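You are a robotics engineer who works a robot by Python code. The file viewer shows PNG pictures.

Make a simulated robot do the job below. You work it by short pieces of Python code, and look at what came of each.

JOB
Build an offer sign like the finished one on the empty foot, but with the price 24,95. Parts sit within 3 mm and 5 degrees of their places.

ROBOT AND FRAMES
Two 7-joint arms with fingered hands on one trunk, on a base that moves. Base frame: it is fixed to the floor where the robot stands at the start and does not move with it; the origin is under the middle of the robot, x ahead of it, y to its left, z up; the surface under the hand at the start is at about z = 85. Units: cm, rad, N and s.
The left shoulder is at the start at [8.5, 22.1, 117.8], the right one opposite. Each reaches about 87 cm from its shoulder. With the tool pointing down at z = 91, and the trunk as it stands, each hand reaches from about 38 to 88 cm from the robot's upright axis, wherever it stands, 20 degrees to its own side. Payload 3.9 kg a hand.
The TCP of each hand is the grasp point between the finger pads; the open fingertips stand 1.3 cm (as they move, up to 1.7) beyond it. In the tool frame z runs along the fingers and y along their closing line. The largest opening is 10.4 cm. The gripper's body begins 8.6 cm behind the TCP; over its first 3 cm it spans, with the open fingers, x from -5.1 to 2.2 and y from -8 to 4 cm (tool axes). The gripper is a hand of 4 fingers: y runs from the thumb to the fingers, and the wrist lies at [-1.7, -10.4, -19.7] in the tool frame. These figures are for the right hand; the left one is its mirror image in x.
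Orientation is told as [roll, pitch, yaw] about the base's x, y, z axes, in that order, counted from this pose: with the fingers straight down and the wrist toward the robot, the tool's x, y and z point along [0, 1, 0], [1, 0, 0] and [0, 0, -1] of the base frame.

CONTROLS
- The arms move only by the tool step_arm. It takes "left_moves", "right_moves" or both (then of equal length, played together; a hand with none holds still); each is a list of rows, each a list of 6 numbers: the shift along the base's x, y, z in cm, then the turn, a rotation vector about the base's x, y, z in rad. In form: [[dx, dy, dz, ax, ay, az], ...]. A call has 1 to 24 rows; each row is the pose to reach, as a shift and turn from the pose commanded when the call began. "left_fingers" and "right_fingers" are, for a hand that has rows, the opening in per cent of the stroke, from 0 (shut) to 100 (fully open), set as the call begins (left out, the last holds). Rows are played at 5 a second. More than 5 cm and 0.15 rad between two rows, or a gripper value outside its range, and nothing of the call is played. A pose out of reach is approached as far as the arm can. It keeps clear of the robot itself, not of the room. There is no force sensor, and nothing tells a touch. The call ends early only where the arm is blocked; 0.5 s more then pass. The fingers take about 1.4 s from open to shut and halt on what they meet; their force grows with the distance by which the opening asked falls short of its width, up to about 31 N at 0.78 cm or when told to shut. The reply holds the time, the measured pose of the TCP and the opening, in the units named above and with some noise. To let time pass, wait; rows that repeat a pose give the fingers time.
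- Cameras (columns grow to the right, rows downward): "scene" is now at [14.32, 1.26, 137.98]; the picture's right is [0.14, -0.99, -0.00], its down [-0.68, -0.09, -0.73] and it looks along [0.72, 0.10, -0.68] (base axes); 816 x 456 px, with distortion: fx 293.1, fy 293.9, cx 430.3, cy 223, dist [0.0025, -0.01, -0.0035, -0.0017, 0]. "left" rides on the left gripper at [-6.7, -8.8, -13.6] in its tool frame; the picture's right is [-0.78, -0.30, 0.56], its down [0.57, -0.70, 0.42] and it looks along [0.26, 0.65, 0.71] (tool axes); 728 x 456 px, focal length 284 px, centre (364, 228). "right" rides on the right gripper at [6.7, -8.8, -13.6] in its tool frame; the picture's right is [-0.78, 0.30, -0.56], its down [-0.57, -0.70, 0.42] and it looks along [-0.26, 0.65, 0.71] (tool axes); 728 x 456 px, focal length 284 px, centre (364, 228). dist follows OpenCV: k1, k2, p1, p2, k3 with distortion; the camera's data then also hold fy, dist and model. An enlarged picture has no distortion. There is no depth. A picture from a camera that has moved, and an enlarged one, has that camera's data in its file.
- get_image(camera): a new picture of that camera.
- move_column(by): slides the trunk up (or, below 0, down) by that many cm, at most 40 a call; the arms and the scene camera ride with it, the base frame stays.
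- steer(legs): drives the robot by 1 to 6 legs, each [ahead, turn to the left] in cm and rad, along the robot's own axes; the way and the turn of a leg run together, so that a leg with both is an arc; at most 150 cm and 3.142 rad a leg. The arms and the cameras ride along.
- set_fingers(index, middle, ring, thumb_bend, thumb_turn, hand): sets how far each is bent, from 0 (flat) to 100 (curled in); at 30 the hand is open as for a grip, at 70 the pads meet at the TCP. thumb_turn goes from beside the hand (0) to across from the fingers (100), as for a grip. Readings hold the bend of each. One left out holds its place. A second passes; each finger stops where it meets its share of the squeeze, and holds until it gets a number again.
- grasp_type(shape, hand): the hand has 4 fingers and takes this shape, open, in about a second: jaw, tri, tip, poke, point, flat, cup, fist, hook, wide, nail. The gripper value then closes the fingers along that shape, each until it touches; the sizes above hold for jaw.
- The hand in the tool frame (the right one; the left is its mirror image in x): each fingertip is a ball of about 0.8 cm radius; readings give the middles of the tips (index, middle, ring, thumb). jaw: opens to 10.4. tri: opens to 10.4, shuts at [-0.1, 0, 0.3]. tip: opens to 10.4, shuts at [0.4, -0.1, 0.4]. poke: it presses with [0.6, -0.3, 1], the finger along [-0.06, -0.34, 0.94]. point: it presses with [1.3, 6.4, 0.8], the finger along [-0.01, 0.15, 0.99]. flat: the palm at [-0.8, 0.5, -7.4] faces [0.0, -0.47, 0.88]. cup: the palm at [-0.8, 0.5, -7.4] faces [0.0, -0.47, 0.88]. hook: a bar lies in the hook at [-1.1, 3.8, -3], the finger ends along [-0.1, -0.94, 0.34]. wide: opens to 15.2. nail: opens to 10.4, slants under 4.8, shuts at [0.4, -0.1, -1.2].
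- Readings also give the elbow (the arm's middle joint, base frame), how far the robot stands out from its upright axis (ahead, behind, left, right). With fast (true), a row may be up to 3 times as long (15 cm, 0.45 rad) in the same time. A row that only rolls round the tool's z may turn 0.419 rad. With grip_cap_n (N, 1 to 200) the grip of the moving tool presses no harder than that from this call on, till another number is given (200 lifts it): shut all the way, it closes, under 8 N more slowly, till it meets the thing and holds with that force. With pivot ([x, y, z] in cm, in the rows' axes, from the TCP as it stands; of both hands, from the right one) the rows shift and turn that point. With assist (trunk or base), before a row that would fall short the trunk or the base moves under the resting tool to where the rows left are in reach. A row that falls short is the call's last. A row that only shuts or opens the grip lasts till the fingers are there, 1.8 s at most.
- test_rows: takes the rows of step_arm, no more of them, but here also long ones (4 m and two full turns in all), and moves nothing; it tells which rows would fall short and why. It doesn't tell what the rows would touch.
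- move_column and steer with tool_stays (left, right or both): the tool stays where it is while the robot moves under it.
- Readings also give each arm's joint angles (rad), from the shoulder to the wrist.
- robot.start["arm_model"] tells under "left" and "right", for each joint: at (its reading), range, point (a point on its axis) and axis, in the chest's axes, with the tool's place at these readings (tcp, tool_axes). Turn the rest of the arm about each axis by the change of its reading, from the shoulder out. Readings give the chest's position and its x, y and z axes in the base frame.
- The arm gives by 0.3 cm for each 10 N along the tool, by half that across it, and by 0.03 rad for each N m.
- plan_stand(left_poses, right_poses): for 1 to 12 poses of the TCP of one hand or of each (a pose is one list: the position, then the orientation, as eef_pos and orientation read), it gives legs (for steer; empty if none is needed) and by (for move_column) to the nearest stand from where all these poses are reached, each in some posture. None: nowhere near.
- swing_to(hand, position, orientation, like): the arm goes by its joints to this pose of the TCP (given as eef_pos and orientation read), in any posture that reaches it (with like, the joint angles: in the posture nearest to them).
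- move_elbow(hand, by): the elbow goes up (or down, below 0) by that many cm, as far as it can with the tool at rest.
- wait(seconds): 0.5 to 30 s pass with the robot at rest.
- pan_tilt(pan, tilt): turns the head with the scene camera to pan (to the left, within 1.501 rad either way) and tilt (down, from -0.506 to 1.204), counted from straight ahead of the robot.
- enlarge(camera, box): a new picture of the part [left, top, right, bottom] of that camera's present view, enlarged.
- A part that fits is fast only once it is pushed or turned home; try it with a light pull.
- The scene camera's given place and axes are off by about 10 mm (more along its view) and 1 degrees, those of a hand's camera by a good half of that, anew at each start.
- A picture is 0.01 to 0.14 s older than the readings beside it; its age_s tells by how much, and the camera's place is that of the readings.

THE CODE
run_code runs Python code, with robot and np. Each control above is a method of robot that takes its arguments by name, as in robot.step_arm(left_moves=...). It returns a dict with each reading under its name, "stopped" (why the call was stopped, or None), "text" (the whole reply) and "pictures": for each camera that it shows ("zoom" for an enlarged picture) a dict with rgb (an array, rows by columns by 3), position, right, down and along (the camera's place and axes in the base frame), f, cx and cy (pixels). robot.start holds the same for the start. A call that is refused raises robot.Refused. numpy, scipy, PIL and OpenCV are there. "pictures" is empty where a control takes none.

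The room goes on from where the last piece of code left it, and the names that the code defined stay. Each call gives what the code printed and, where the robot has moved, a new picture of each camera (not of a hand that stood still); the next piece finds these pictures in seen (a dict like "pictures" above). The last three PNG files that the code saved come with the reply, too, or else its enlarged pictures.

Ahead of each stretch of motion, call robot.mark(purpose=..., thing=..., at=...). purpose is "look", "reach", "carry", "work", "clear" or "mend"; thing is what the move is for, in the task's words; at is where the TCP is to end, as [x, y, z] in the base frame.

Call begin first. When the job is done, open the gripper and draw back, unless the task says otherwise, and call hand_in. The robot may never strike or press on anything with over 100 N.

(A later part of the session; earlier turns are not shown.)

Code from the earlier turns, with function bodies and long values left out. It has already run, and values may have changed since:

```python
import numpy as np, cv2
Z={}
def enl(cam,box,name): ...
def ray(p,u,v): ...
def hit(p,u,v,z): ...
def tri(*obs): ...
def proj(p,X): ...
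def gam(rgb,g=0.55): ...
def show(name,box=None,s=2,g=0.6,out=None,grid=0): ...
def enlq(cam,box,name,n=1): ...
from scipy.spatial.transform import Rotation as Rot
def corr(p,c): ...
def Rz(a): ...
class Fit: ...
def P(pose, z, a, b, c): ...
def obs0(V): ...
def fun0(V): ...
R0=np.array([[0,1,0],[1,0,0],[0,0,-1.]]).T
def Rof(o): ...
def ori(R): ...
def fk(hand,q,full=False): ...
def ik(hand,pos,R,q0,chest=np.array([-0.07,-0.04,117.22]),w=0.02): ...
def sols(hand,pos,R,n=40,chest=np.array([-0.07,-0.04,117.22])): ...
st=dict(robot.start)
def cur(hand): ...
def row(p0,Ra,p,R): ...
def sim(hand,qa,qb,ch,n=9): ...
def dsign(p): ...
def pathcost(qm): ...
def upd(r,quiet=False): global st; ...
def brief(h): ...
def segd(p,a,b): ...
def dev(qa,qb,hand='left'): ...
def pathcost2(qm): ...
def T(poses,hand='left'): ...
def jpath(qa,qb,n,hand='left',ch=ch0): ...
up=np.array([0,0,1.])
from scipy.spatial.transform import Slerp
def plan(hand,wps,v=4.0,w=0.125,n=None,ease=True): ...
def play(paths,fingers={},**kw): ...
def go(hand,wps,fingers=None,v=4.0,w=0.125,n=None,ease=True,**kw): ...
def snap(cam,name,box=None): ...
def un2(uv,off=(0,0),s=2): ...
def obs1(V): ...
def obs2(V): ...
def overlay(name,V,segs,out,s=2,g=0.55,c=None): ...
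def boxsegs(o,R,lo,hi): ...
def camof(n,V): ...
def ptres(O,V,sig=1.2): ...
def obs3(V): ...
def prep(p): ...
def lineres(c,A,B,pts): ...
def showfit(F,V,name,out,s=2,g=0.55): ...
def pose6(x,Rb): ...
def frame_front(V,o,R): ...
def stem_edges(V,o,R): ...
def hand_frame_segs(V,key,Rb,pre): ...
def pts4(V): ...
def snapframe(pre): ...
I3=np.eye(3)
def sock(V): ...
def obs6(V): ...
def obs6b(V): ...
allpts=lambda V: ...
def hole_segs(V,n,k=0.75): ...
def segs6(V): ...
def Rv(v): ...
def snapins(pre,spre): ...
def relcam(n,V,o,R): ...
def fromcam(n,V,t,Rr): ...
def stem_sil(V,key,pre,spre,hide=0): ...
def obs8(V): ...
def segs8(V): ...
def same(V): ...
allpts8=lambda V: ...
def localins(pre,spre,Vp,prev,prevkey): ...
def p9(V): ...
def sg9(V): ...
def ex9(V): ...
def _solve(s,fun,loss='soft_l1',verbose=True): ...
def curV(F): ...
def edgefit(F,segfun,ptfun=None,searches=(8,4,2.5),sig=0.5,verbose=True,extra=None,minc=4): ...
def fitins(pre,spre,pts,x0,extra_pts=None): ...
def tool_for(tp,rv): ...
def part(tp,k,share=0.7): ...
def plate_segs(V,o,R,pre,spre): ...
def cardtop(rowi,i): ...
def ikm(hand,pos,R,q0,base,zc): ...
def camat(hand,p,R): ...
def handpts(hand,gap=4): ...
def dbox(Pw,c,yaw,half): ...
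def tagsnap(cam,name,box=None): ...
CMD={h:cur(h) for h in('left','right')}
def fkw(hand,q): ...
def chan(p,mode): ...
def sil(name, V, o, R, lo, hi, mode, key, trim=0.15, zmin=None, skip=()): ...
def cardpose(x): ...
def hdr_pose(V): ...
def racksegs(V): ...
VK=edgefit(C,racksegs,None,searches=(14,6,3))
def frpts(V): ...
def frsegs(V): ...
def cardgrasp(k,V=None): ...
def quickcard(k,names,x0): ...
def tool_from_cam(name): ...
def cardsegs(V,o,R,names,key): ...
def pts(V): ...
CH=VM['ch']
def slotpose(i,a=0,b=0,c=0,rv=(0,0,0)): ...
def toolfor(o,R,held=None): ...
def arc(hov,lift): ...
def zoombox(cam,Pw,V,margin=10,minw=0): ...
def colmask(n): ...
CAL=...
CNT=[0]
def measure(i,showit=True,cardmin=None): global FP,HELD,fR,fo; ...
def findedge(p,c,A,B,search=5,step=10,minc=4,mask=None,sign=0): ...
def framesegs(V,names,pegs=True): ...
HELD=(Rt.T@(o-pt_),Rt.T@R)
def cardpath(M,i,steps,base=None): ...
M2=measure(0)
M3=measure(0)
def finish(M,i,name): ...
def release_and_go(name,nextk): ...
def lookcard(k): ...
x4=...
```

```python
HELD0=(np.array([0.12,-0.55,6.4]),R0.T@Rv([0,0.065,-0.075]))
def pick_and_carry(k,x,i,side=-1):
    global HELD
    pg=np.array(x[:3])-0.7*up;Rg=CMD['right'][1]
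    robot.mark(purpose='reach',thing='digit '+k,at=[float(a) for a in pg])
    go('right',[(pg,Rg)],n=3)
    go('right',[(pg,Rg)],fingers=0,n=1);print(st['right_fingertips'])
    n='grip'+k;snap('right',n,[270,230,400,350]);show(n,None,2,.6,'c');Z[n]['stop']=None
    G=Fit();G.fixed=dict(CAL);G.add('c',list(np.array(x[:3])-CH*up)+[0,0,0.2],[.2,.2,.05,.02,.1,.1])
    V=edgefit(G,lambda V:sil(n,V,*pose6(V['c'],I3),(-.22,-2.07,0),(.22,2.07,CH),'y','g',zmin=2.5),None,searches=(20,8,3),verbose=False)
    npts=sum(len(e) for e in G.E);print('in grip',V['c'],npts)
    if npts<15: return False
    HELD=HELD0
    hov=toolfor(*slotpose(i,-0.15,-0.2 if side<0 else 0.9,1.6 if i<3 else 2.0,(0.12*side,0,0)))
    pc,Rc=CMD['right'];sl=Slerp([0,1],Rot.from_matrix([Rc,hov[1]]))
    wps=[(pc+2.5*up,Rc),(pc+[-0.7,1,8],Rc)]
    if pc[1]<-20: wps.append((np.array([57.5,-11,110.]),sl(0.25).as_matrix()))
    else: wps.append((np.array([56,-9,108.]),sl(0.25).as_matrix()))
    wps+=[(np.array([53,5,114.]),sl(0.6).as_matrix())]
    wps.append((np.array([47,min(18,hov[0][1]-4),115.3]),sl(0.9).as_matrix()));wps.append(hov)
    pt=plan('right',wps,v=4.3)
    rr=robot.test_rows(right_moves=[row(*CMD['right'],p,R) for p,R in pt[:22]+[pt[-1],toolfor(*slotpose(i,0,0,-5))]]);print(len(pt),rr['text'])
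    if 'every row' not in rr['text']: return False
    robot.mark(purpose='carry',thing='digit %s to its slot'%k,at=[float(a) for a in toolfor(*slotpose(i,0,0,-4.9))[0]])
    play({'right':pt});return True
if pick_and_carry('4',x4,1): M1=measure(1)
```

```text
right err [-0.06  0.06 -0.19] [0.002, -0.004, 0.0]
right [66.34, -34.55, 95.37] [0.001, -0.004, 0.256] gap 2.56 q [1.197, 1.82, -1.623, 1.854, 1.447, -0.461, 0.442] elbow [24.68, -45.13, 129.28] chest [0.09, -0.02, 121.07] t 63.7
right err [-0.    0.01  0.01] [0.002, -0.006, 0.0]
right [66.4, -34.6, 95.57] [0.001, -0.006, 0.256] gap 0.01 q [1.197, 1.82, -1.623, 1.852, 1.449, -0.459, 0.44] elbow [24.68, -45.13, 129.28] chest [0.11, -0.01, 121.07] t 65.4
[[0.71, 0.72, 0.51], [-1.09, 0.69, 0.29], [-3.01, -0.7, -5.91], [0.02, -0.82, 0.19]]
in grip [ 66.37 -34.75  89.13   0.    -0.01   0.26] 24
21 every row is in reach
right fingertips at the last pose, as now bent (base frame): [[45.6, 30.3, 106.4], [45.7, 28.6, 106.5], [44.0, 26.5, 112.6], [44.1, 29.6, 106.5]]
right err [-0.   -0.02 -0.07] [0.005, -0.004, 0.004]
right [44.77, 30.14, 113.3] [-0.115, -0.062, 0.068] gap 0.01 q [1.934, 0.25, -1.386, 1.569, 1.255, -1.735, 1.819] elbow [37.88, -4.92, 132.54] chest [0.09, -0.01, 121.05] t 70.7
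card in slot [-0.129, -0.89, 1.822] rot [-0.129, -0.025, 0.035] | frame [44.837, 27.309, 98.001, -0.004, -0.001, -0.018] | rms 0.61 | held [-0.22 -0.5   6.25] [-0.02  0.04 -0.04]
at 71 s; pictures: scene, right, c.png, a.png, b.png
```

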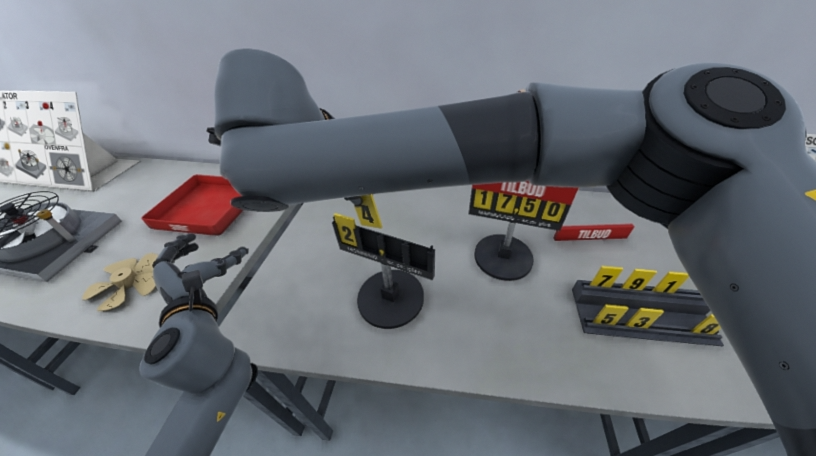

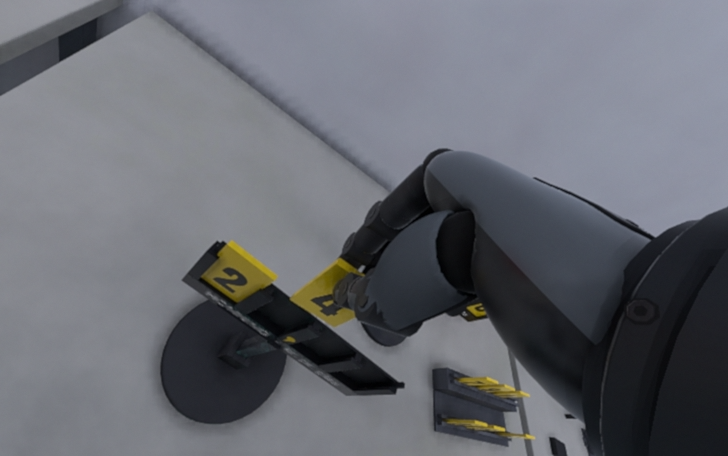

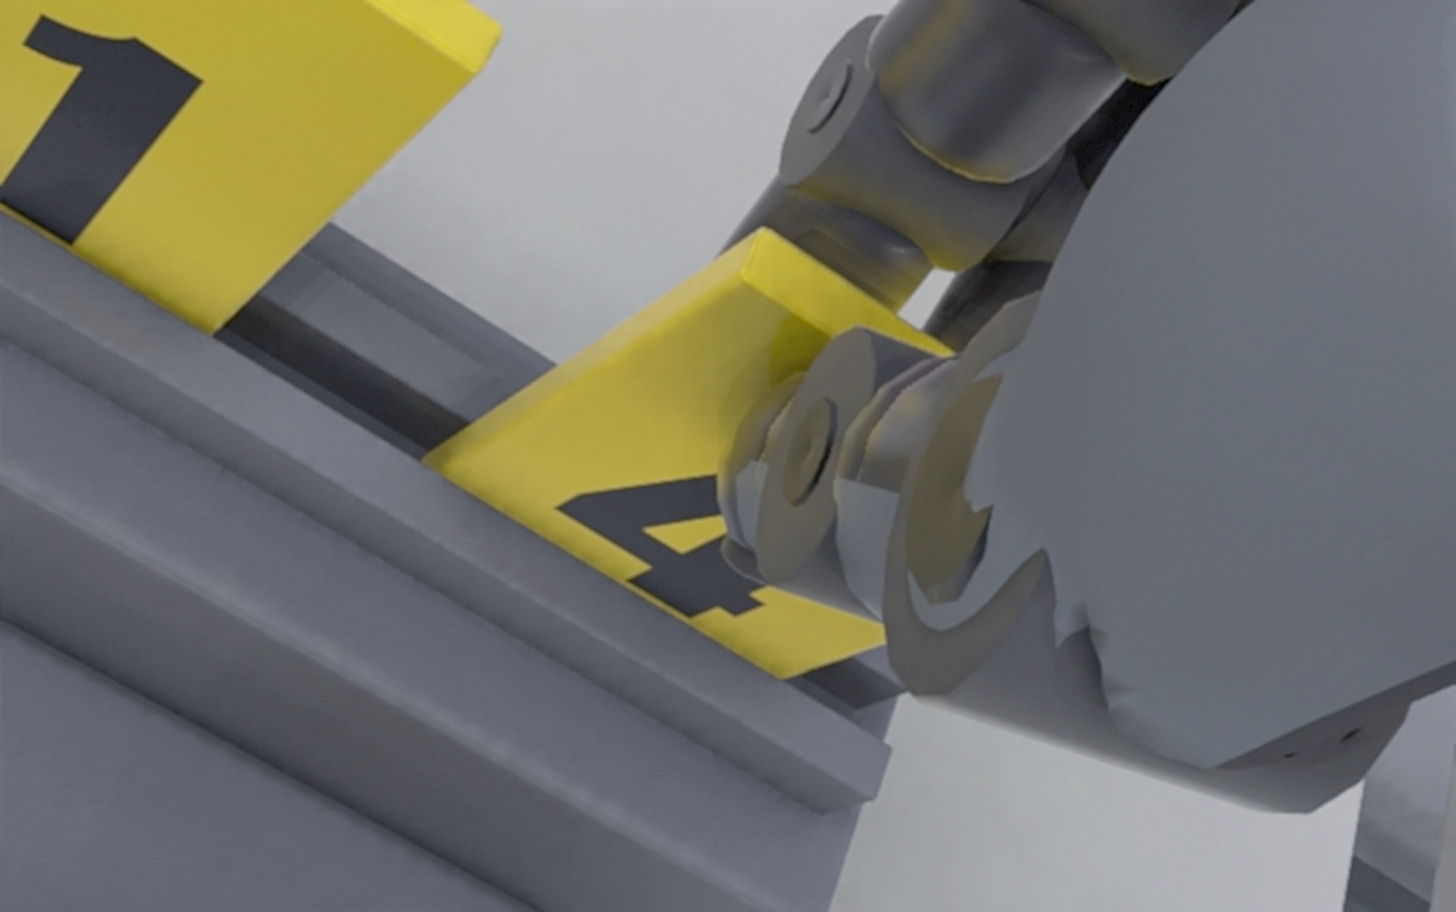

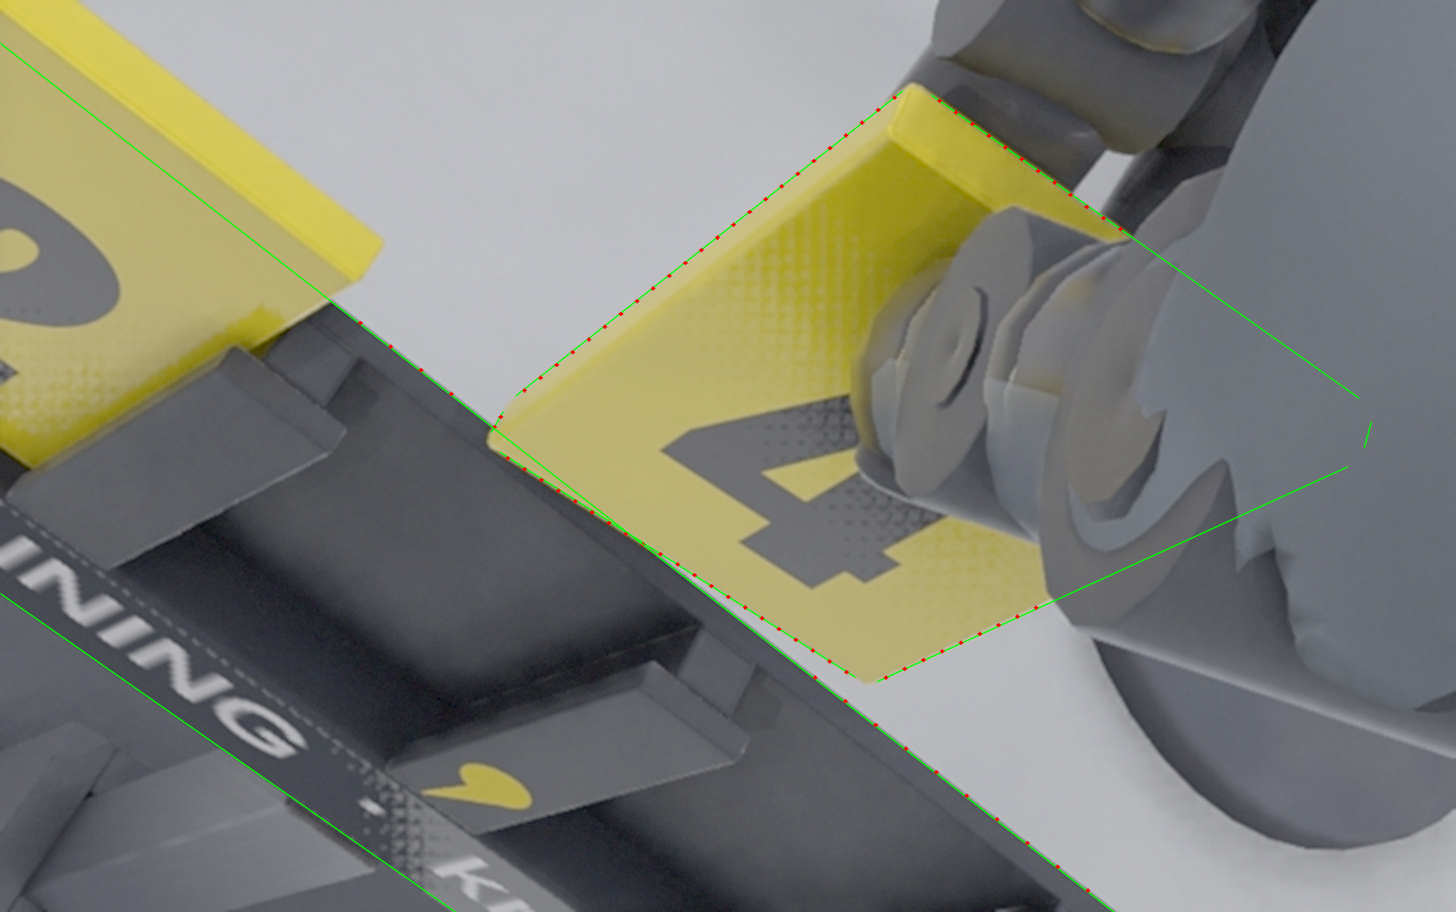

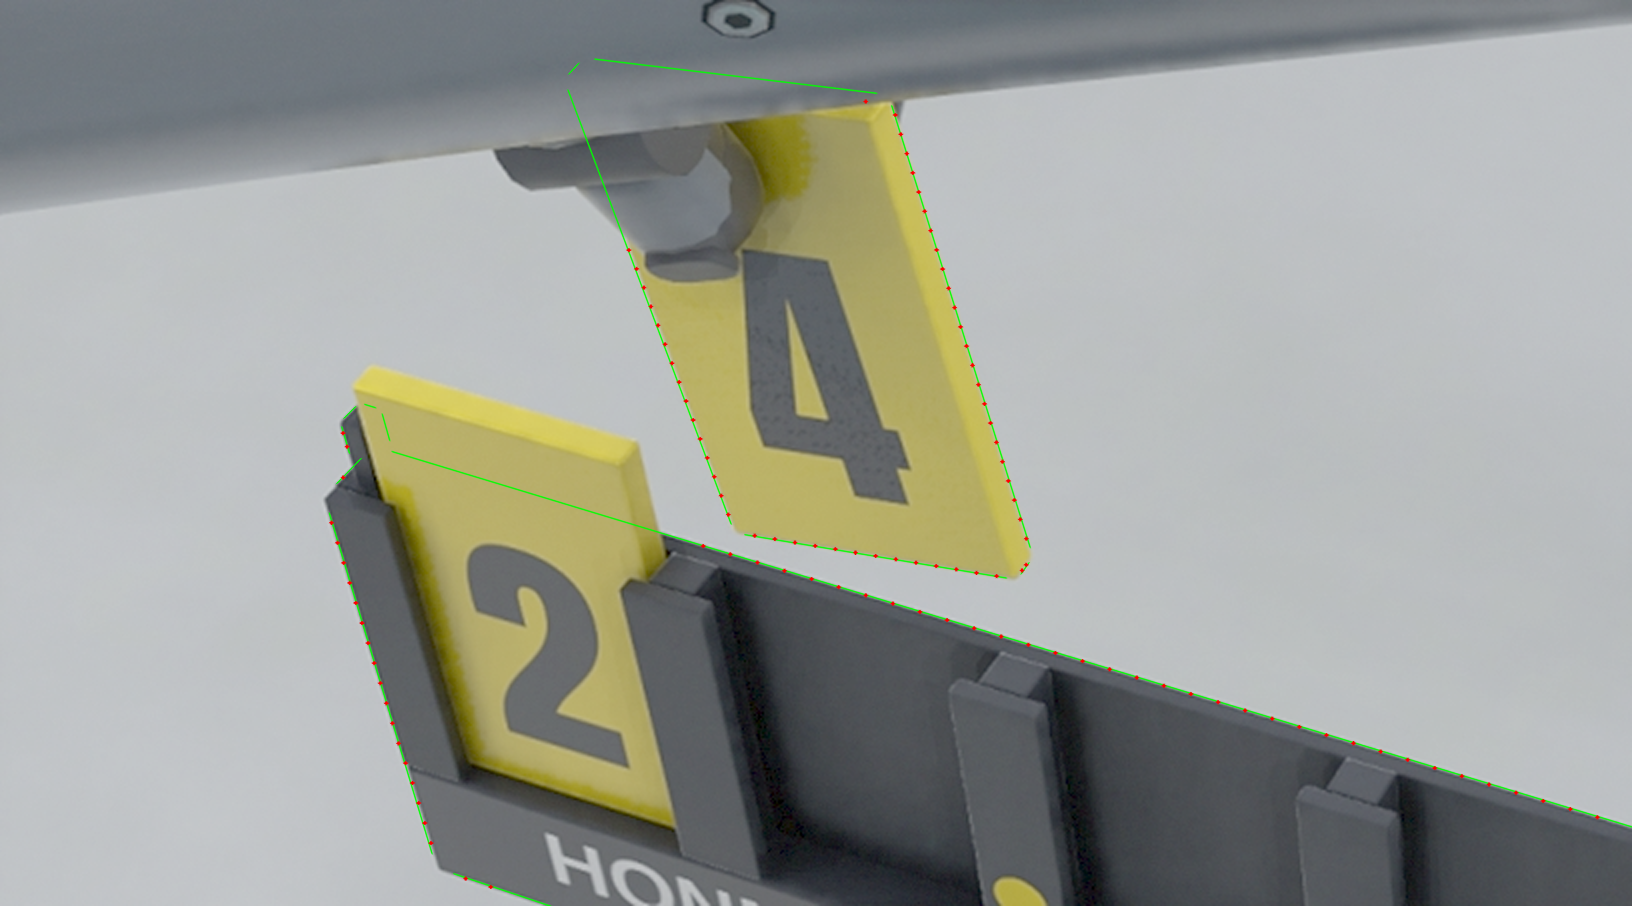

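```python
robot.mark(purpose='work',thing='digit 4 into the second slot',at=[45.1,30.2,106.7])
play({'right':cardpath(M1,1,[(-0.17,-0.72,1.0,-0.125),(-0.2,-0.62,0.3,-0.12),(-0.2,-0.6,-0.07,-0.12)])})
M2=measure(1)
```

```text
right err [0.08 0.13 0.14] [0.001, 0.001, 0.004]
right [44.97, 30.51, 111.63] [-0.108, -0.034, 0.032] gap 0.01 q [1.92, 0.227, -1.41, 1.541, 1.272, -1.717, 1.854] elbow [37.89, -4.46, 131.88] chest [0.08, 0.01, 121.05] t 72.3
card in slot [-0.221, -0.558, 0.061] rot [-0.121, 0.003, -0.001] | frame [44.778, 27.327, 97.995, -0.004, -0.002, -0.018] | rms 0.52 | held [-0.2  -0.52  6.22] [-0.02  0.04 -0.05]
at 72 s; pictures: scene, right, a.png, b.png
```

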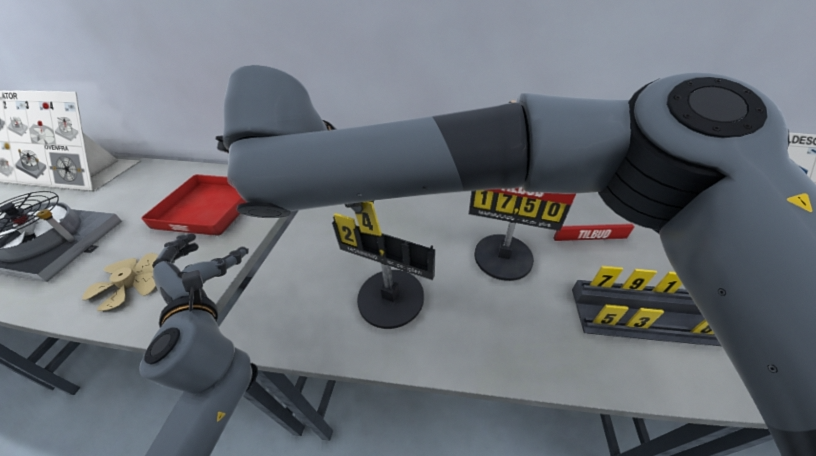

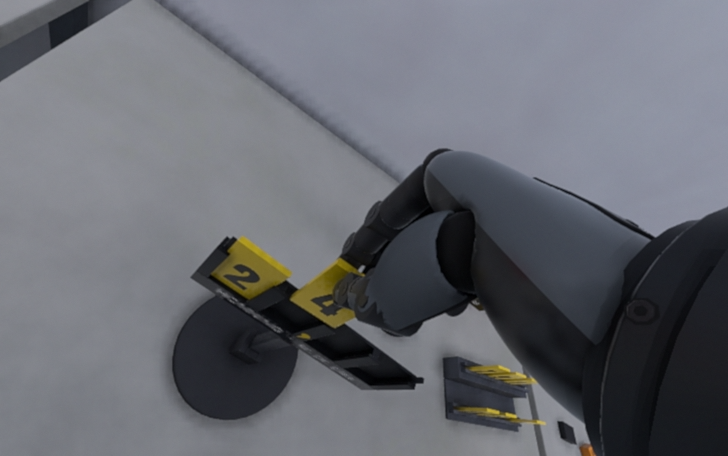

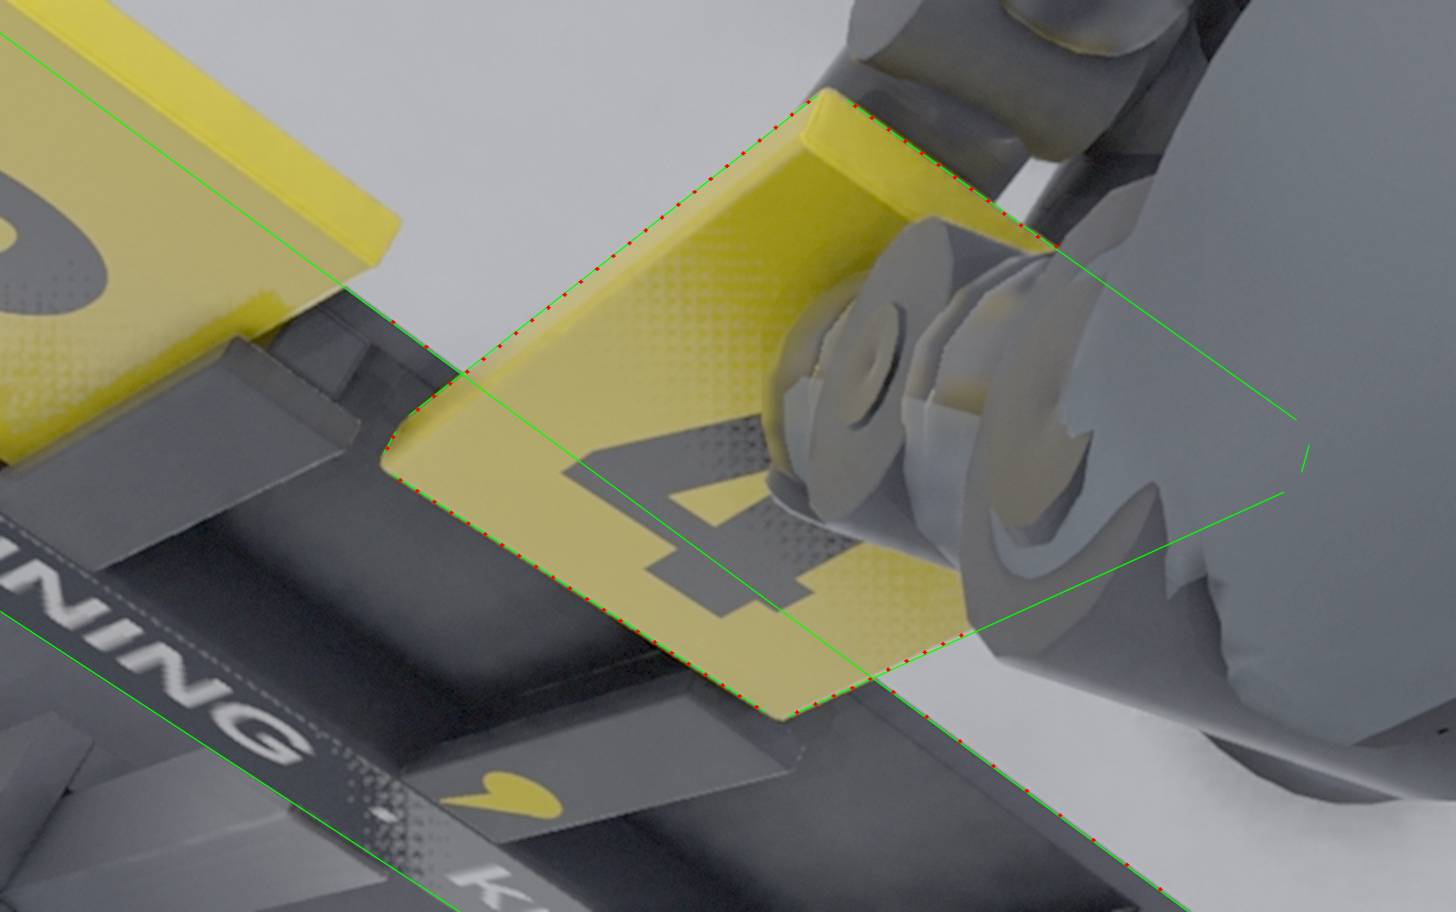

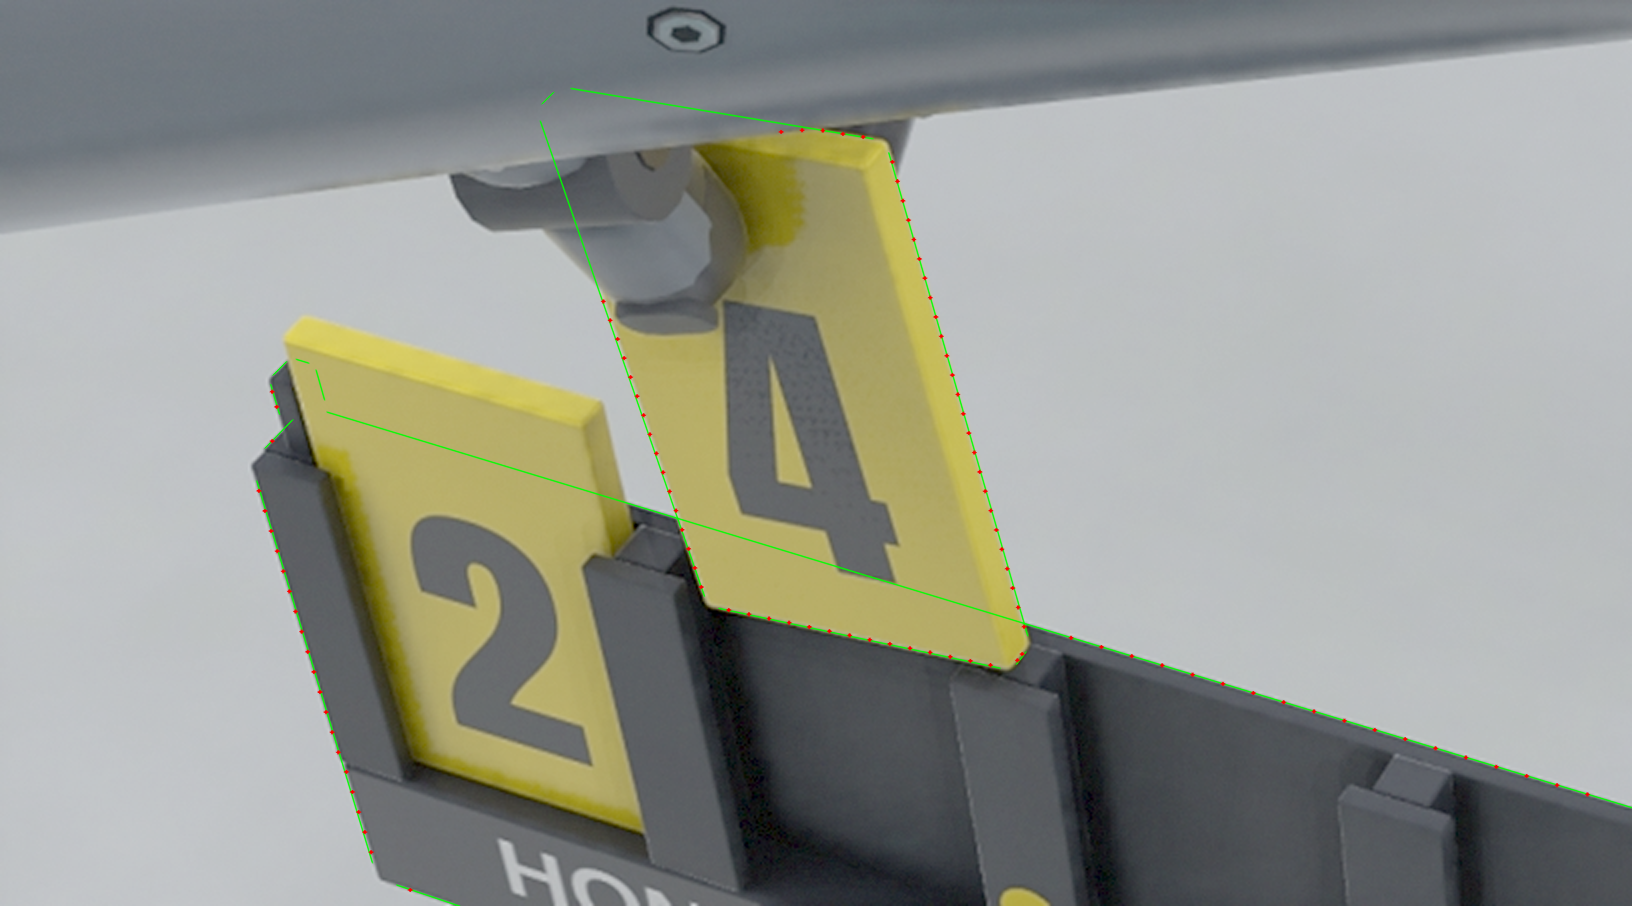

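```python
def leadin(M,i,side=-1):
    s=-side
    steps=[(0.0,-0.52,-0.1,-0.12),(0.15,-0.42,-0.1,-0.12),(0.15,-0.16,-0.1,-0.11),(0.14,0.04,-0.12,-0.07),(0.12,0.1,-0.24,-0.03),(0.08,0.07,-0.65,0)]
    play({'right':cardpath(M,i,[(a,b*s,c,ph*s) for a,b,c,ph in steps])})
leadin(M2,1);M3=measure(1)
```

```text
right err [ 0.07 -0.   -0.11] [-0.002, 0.003, 0.002]
right [45.25, 30.26, 110.76] [0.01, -0.041, 0.026] gap 0.01 q [1.866, 0.305, -1.407, 1.662, 1.197, -1.653, 1.957] elbow [39.53, -6.51, 130.87] chest [0.12, 0.02, 121.04] t 74.0
card in slot [0.023, -0.047, -0.813] rot [-0.004, 0.003, -0.004] | frame [44.815, 27.377, 97.997, -0.005, -0.001, -0.019] | rms 0.48 | held [-0.22 -0.51  6.26] [-0.02  0.04 -0.05]
at 74 s; pictures: scene, right, a.png, b.png
```

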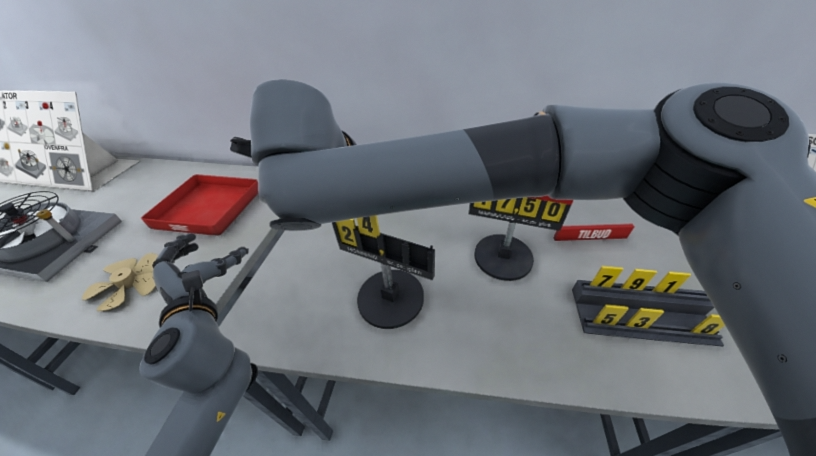

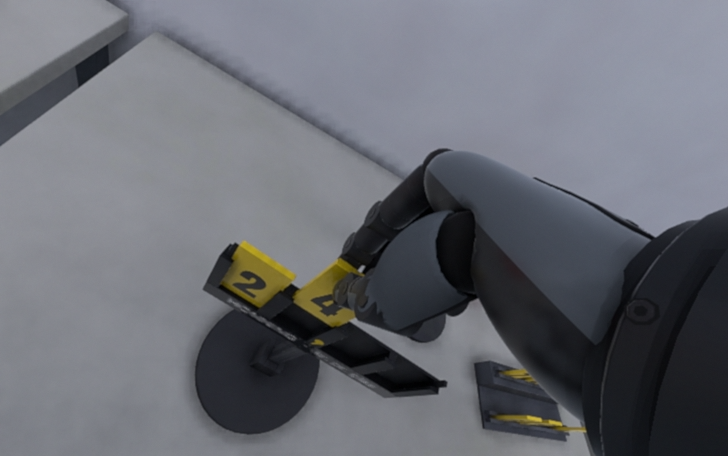

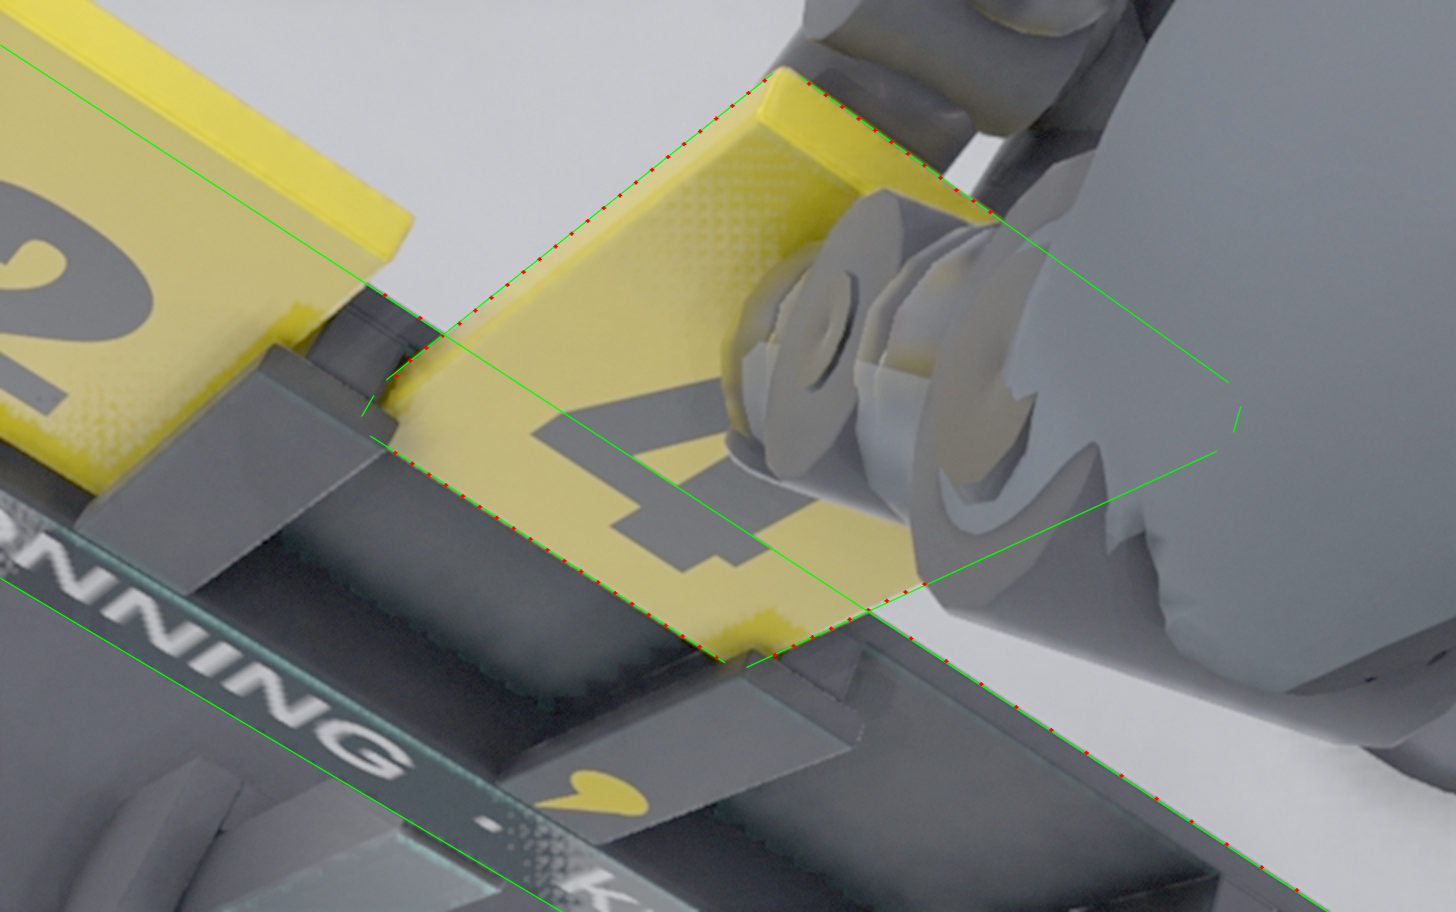

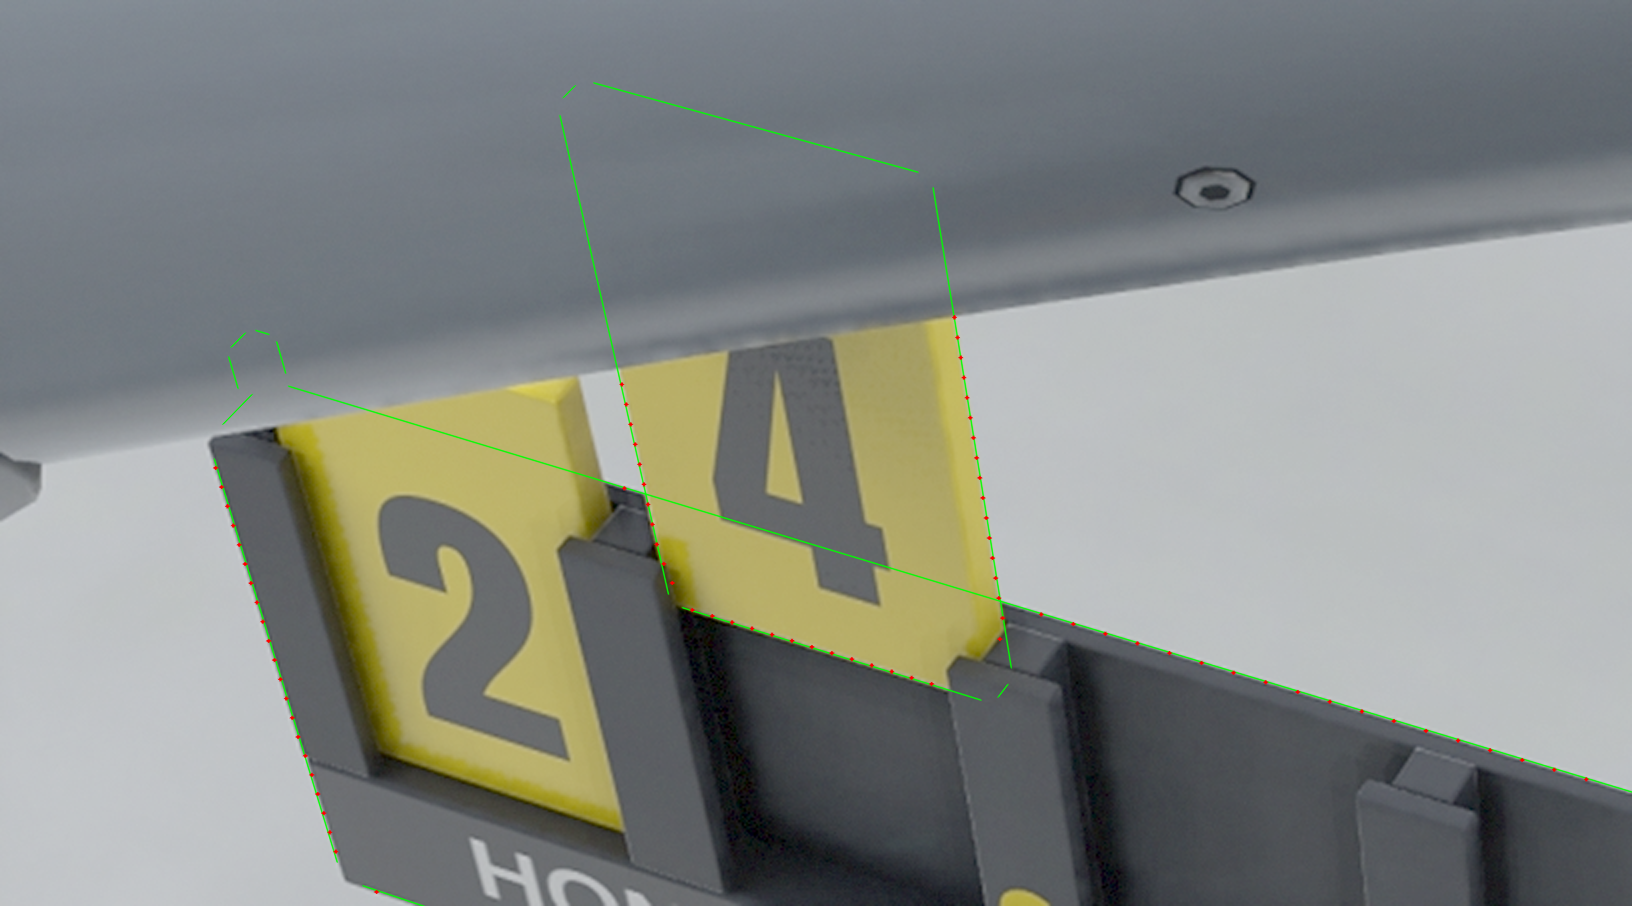

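```python
def finish(M,i,name):
    ce=-(HELD[0][2]-1.45)
    play({'right':cardpath(M,i,[(0.0,0,-1.4,0),(0.0,0,-2.4,0),(0.0,0,-3.4,0),(0.0,0,-4.3,0),(0.0,0,max(ce,-4.95),0)])})
    snap('right','fin'+name,[255,225,415,365])
    p,R=cur('right');return abs(p[2]-CMD['right'][0][2])<0.3
robot.mark(purpose='work',thing='digit 4 into the second slot',at=[45.2,30.3,106.8])
if finish(M3,1,'4') and release_and_go('4','9'):
    x9=lookcard('9');snap('scene','chk',[320,205,450,285]);show('chk',None,2,.6,'c')
```

```text
right err [-0.1  -0.12  0.01] [0.001, 0.001, -0.003]
right [45.04, 30.14, 106.88] [0.017, -0.046, 0.025] gap 0.01 q [1.827, 0.288, -1.475, 1.679, 1.15, -1.602, 2.012] elbow [39.87, -6.75, 129.54] chest [0.08, -0.02, 120.97] t 75.4
right err [ 0.1  -0.2  -0.03] [-0.001, 0.001, -0.003]
right [45.24, 30.06, 110.34] [0.015, -0.046, 0.025] gap 2.44 q [1.862, 0.307, -1.414, 1.669, 1.19, -1.644, 1.969] elbow [39.25, -6.99, 131.18] chest [0.1, 0.01, 120.97] t 77.8
16 every row is in reach
right fingertips at the last pose, as now bent (base frame): [[64.9, -20.5, 95.1], [65.3, -22.5, 95.2], [63.2, -25.0, 101.0], [61.1, -22.5, 95.3]]
right err [ 0.01  0.07 -0.03] [-0.007, 0.0, 0.001]
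right [63.13, -21.86, 98.57] [-0.007, 0.002, 0.257] gap 2.44 q [1.194, 1.791, -1.501, 2.143, 1.066, -0.675, 0.942] elbow [25.64, -44.66, 129.0] chest [0.08, -0.03, 120.98] t 81.9
9 [63.133, -21.93, 96.265, 0.255, -0.008] pts 64
at 82 s; pictures: scene, right, a.png, b.png, c.png
```

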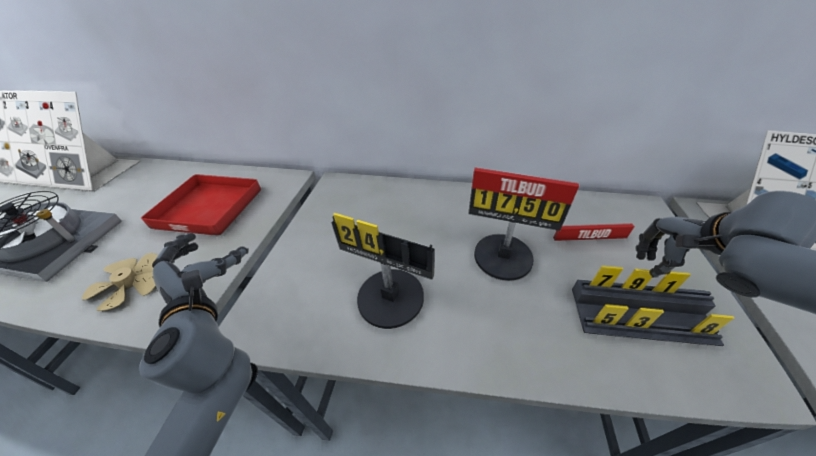

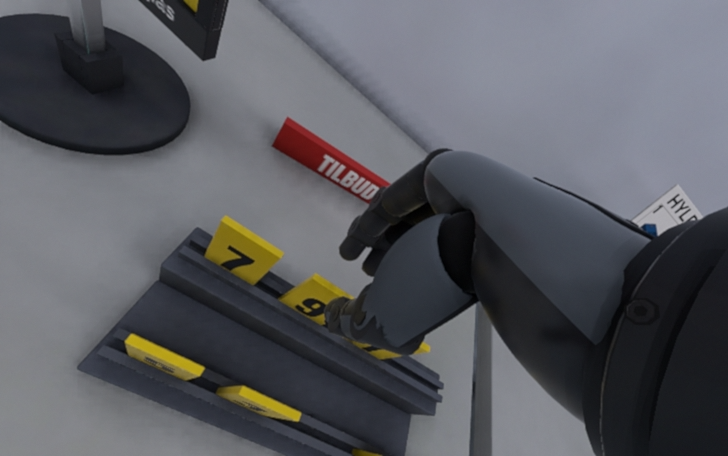

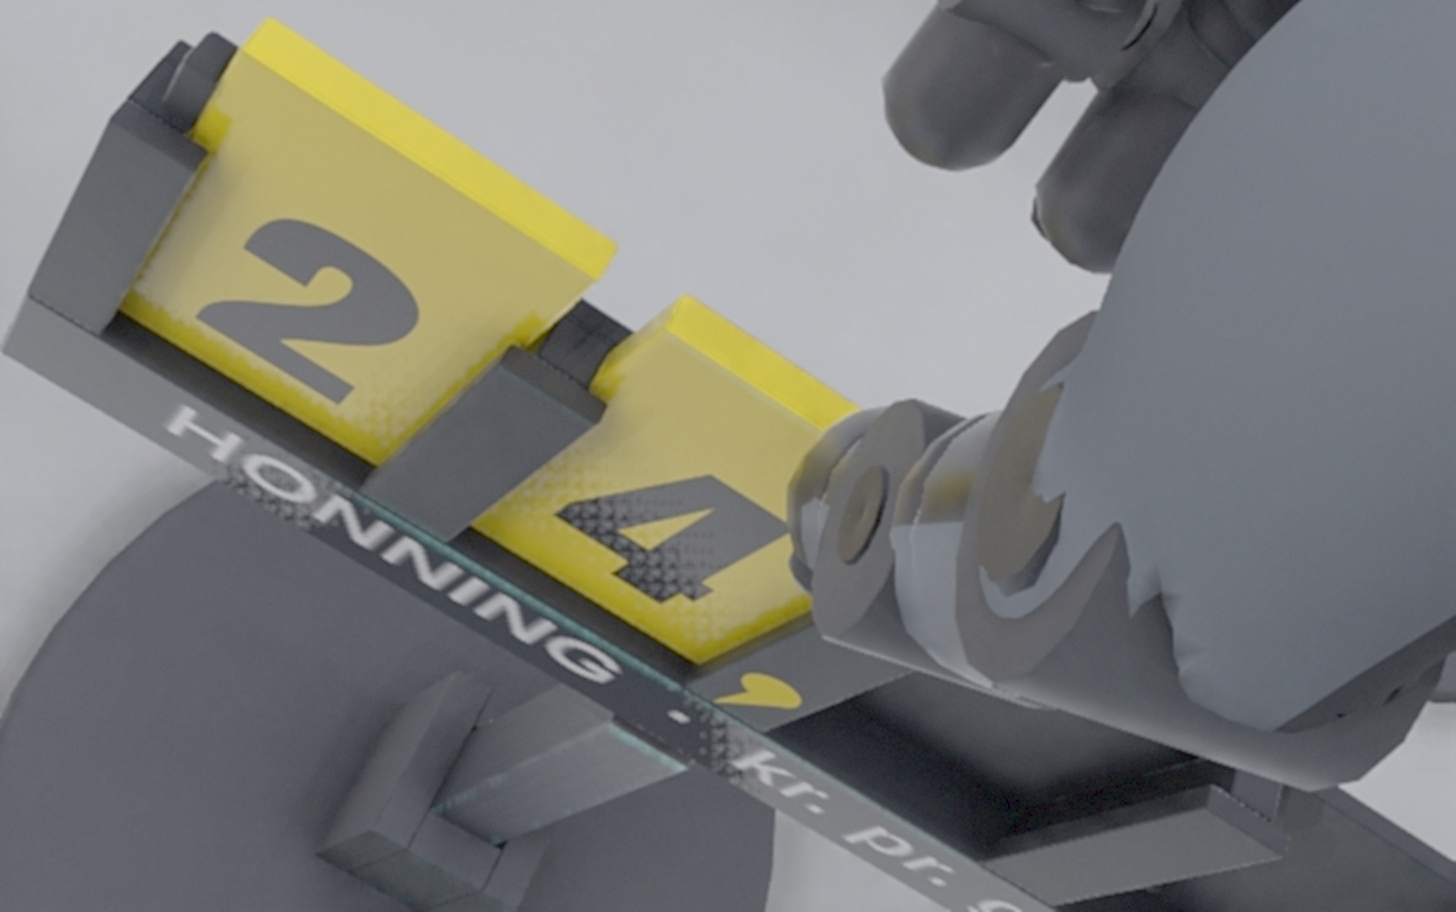

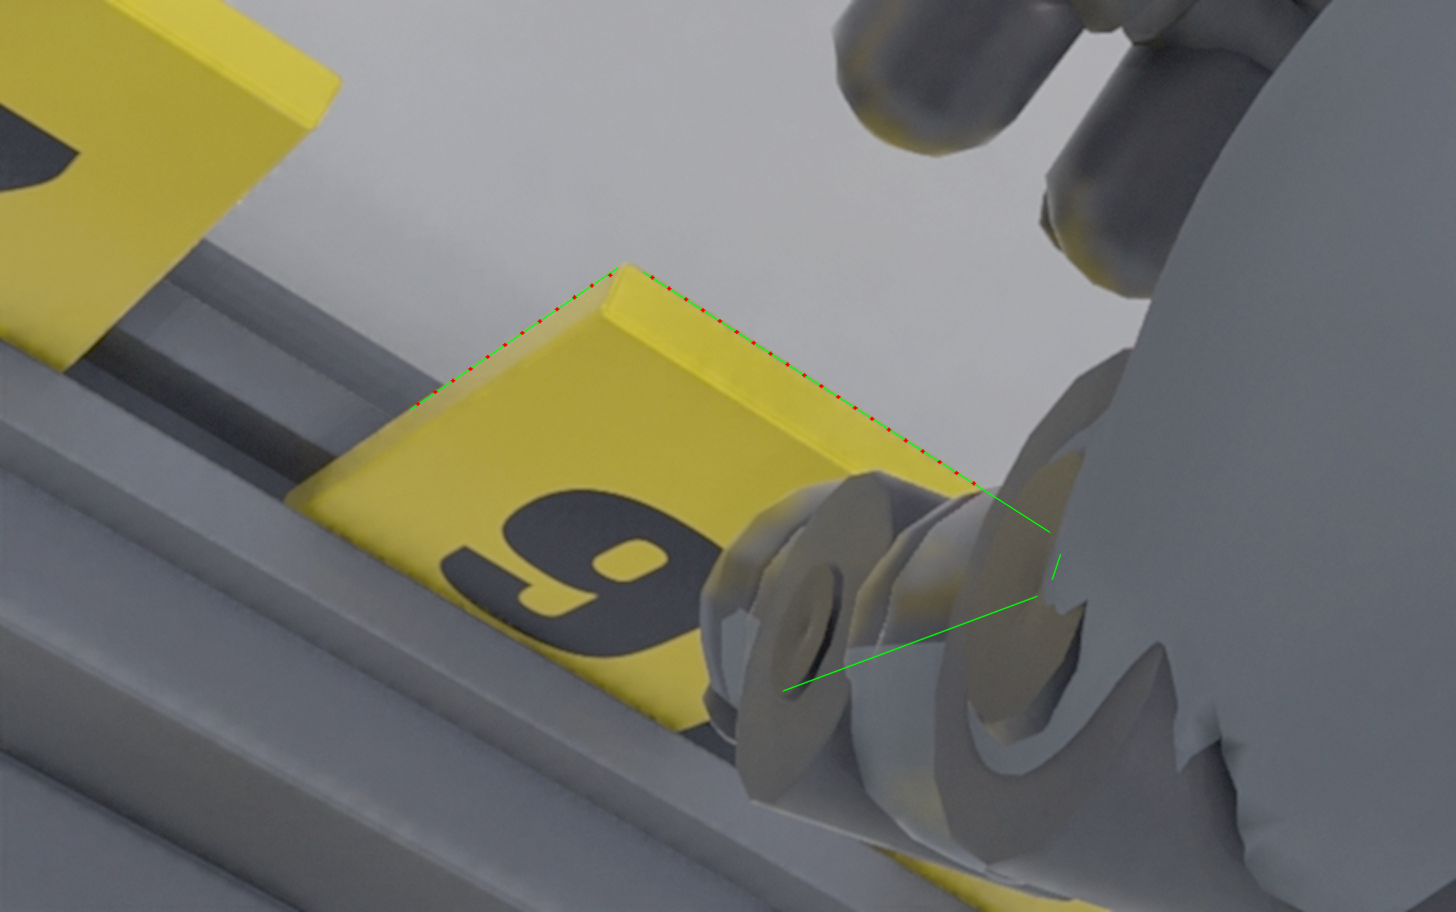

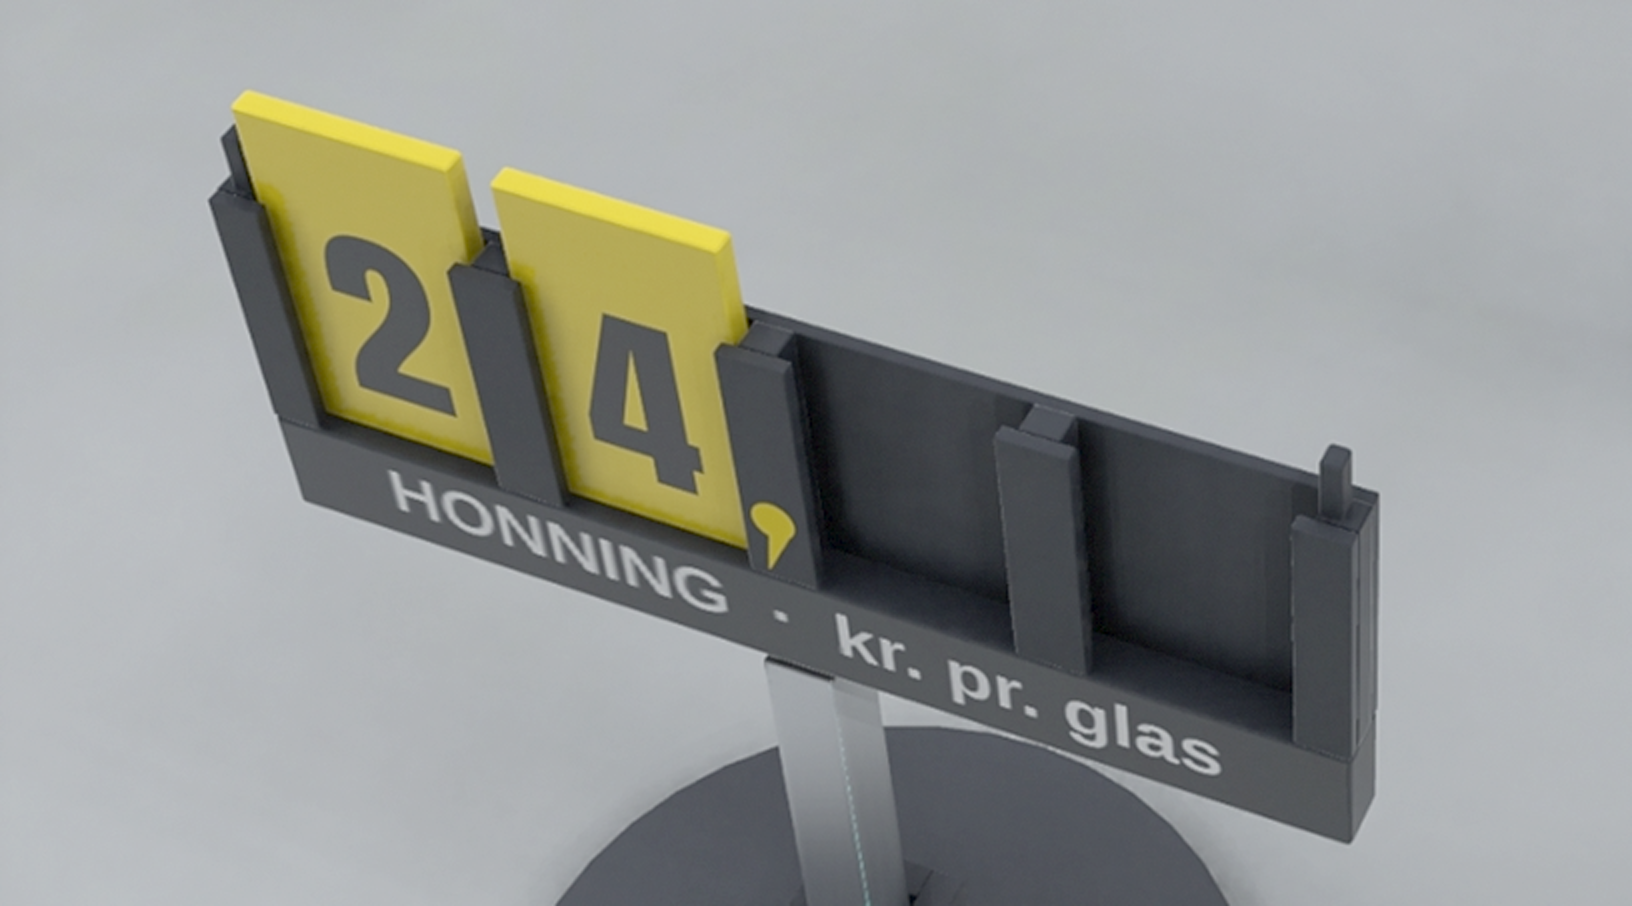

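```python
import inspect
snap('scene','s0');show('s0',None,1.5,.7,'a')
snap('right','r0');show('r0',None,1.5,.7,'b')
print(x9, CMD['right'][0], HELD0, HELD)
print({k:(v if np.ndim(v)==0 else np.round(v,3).tolist()) for k,v in VK.items() if k in('c5','c9','hd','hdim','zt')})
```

```text
[ 63.13 -21.93  96.26   0.25  -0.01] [ 63.12 -21.93  98.6 ] (array([ 0.12, -0.55,  6.4 ]), array([[-0.07,  1.  , -0.  ],
       [ 1.  ,  0.07,  0.06],
       [ 0.06,  0.  , -1.  ]])) (array([-0.22, -0.51,  6.26]), array([[-0.05,  1.  ,  0.02],
       [ 1.  ,  0.05,  0.05],
       [ 0.04,  0.02, -1.  ]]))
{'zt': np.float64(85.2690161711074), 'hd': [82.16, -15.547, 0.419], 'hdim': [20.553, 4.428, 1.175], 'c9': [63.122, -21.93, 96.302, 0.266, -0.0], 'c5': [54.735, -17.32, 92.941, 0.253, 0.002]}
at 82 s; pictures: a.png, b.png
```

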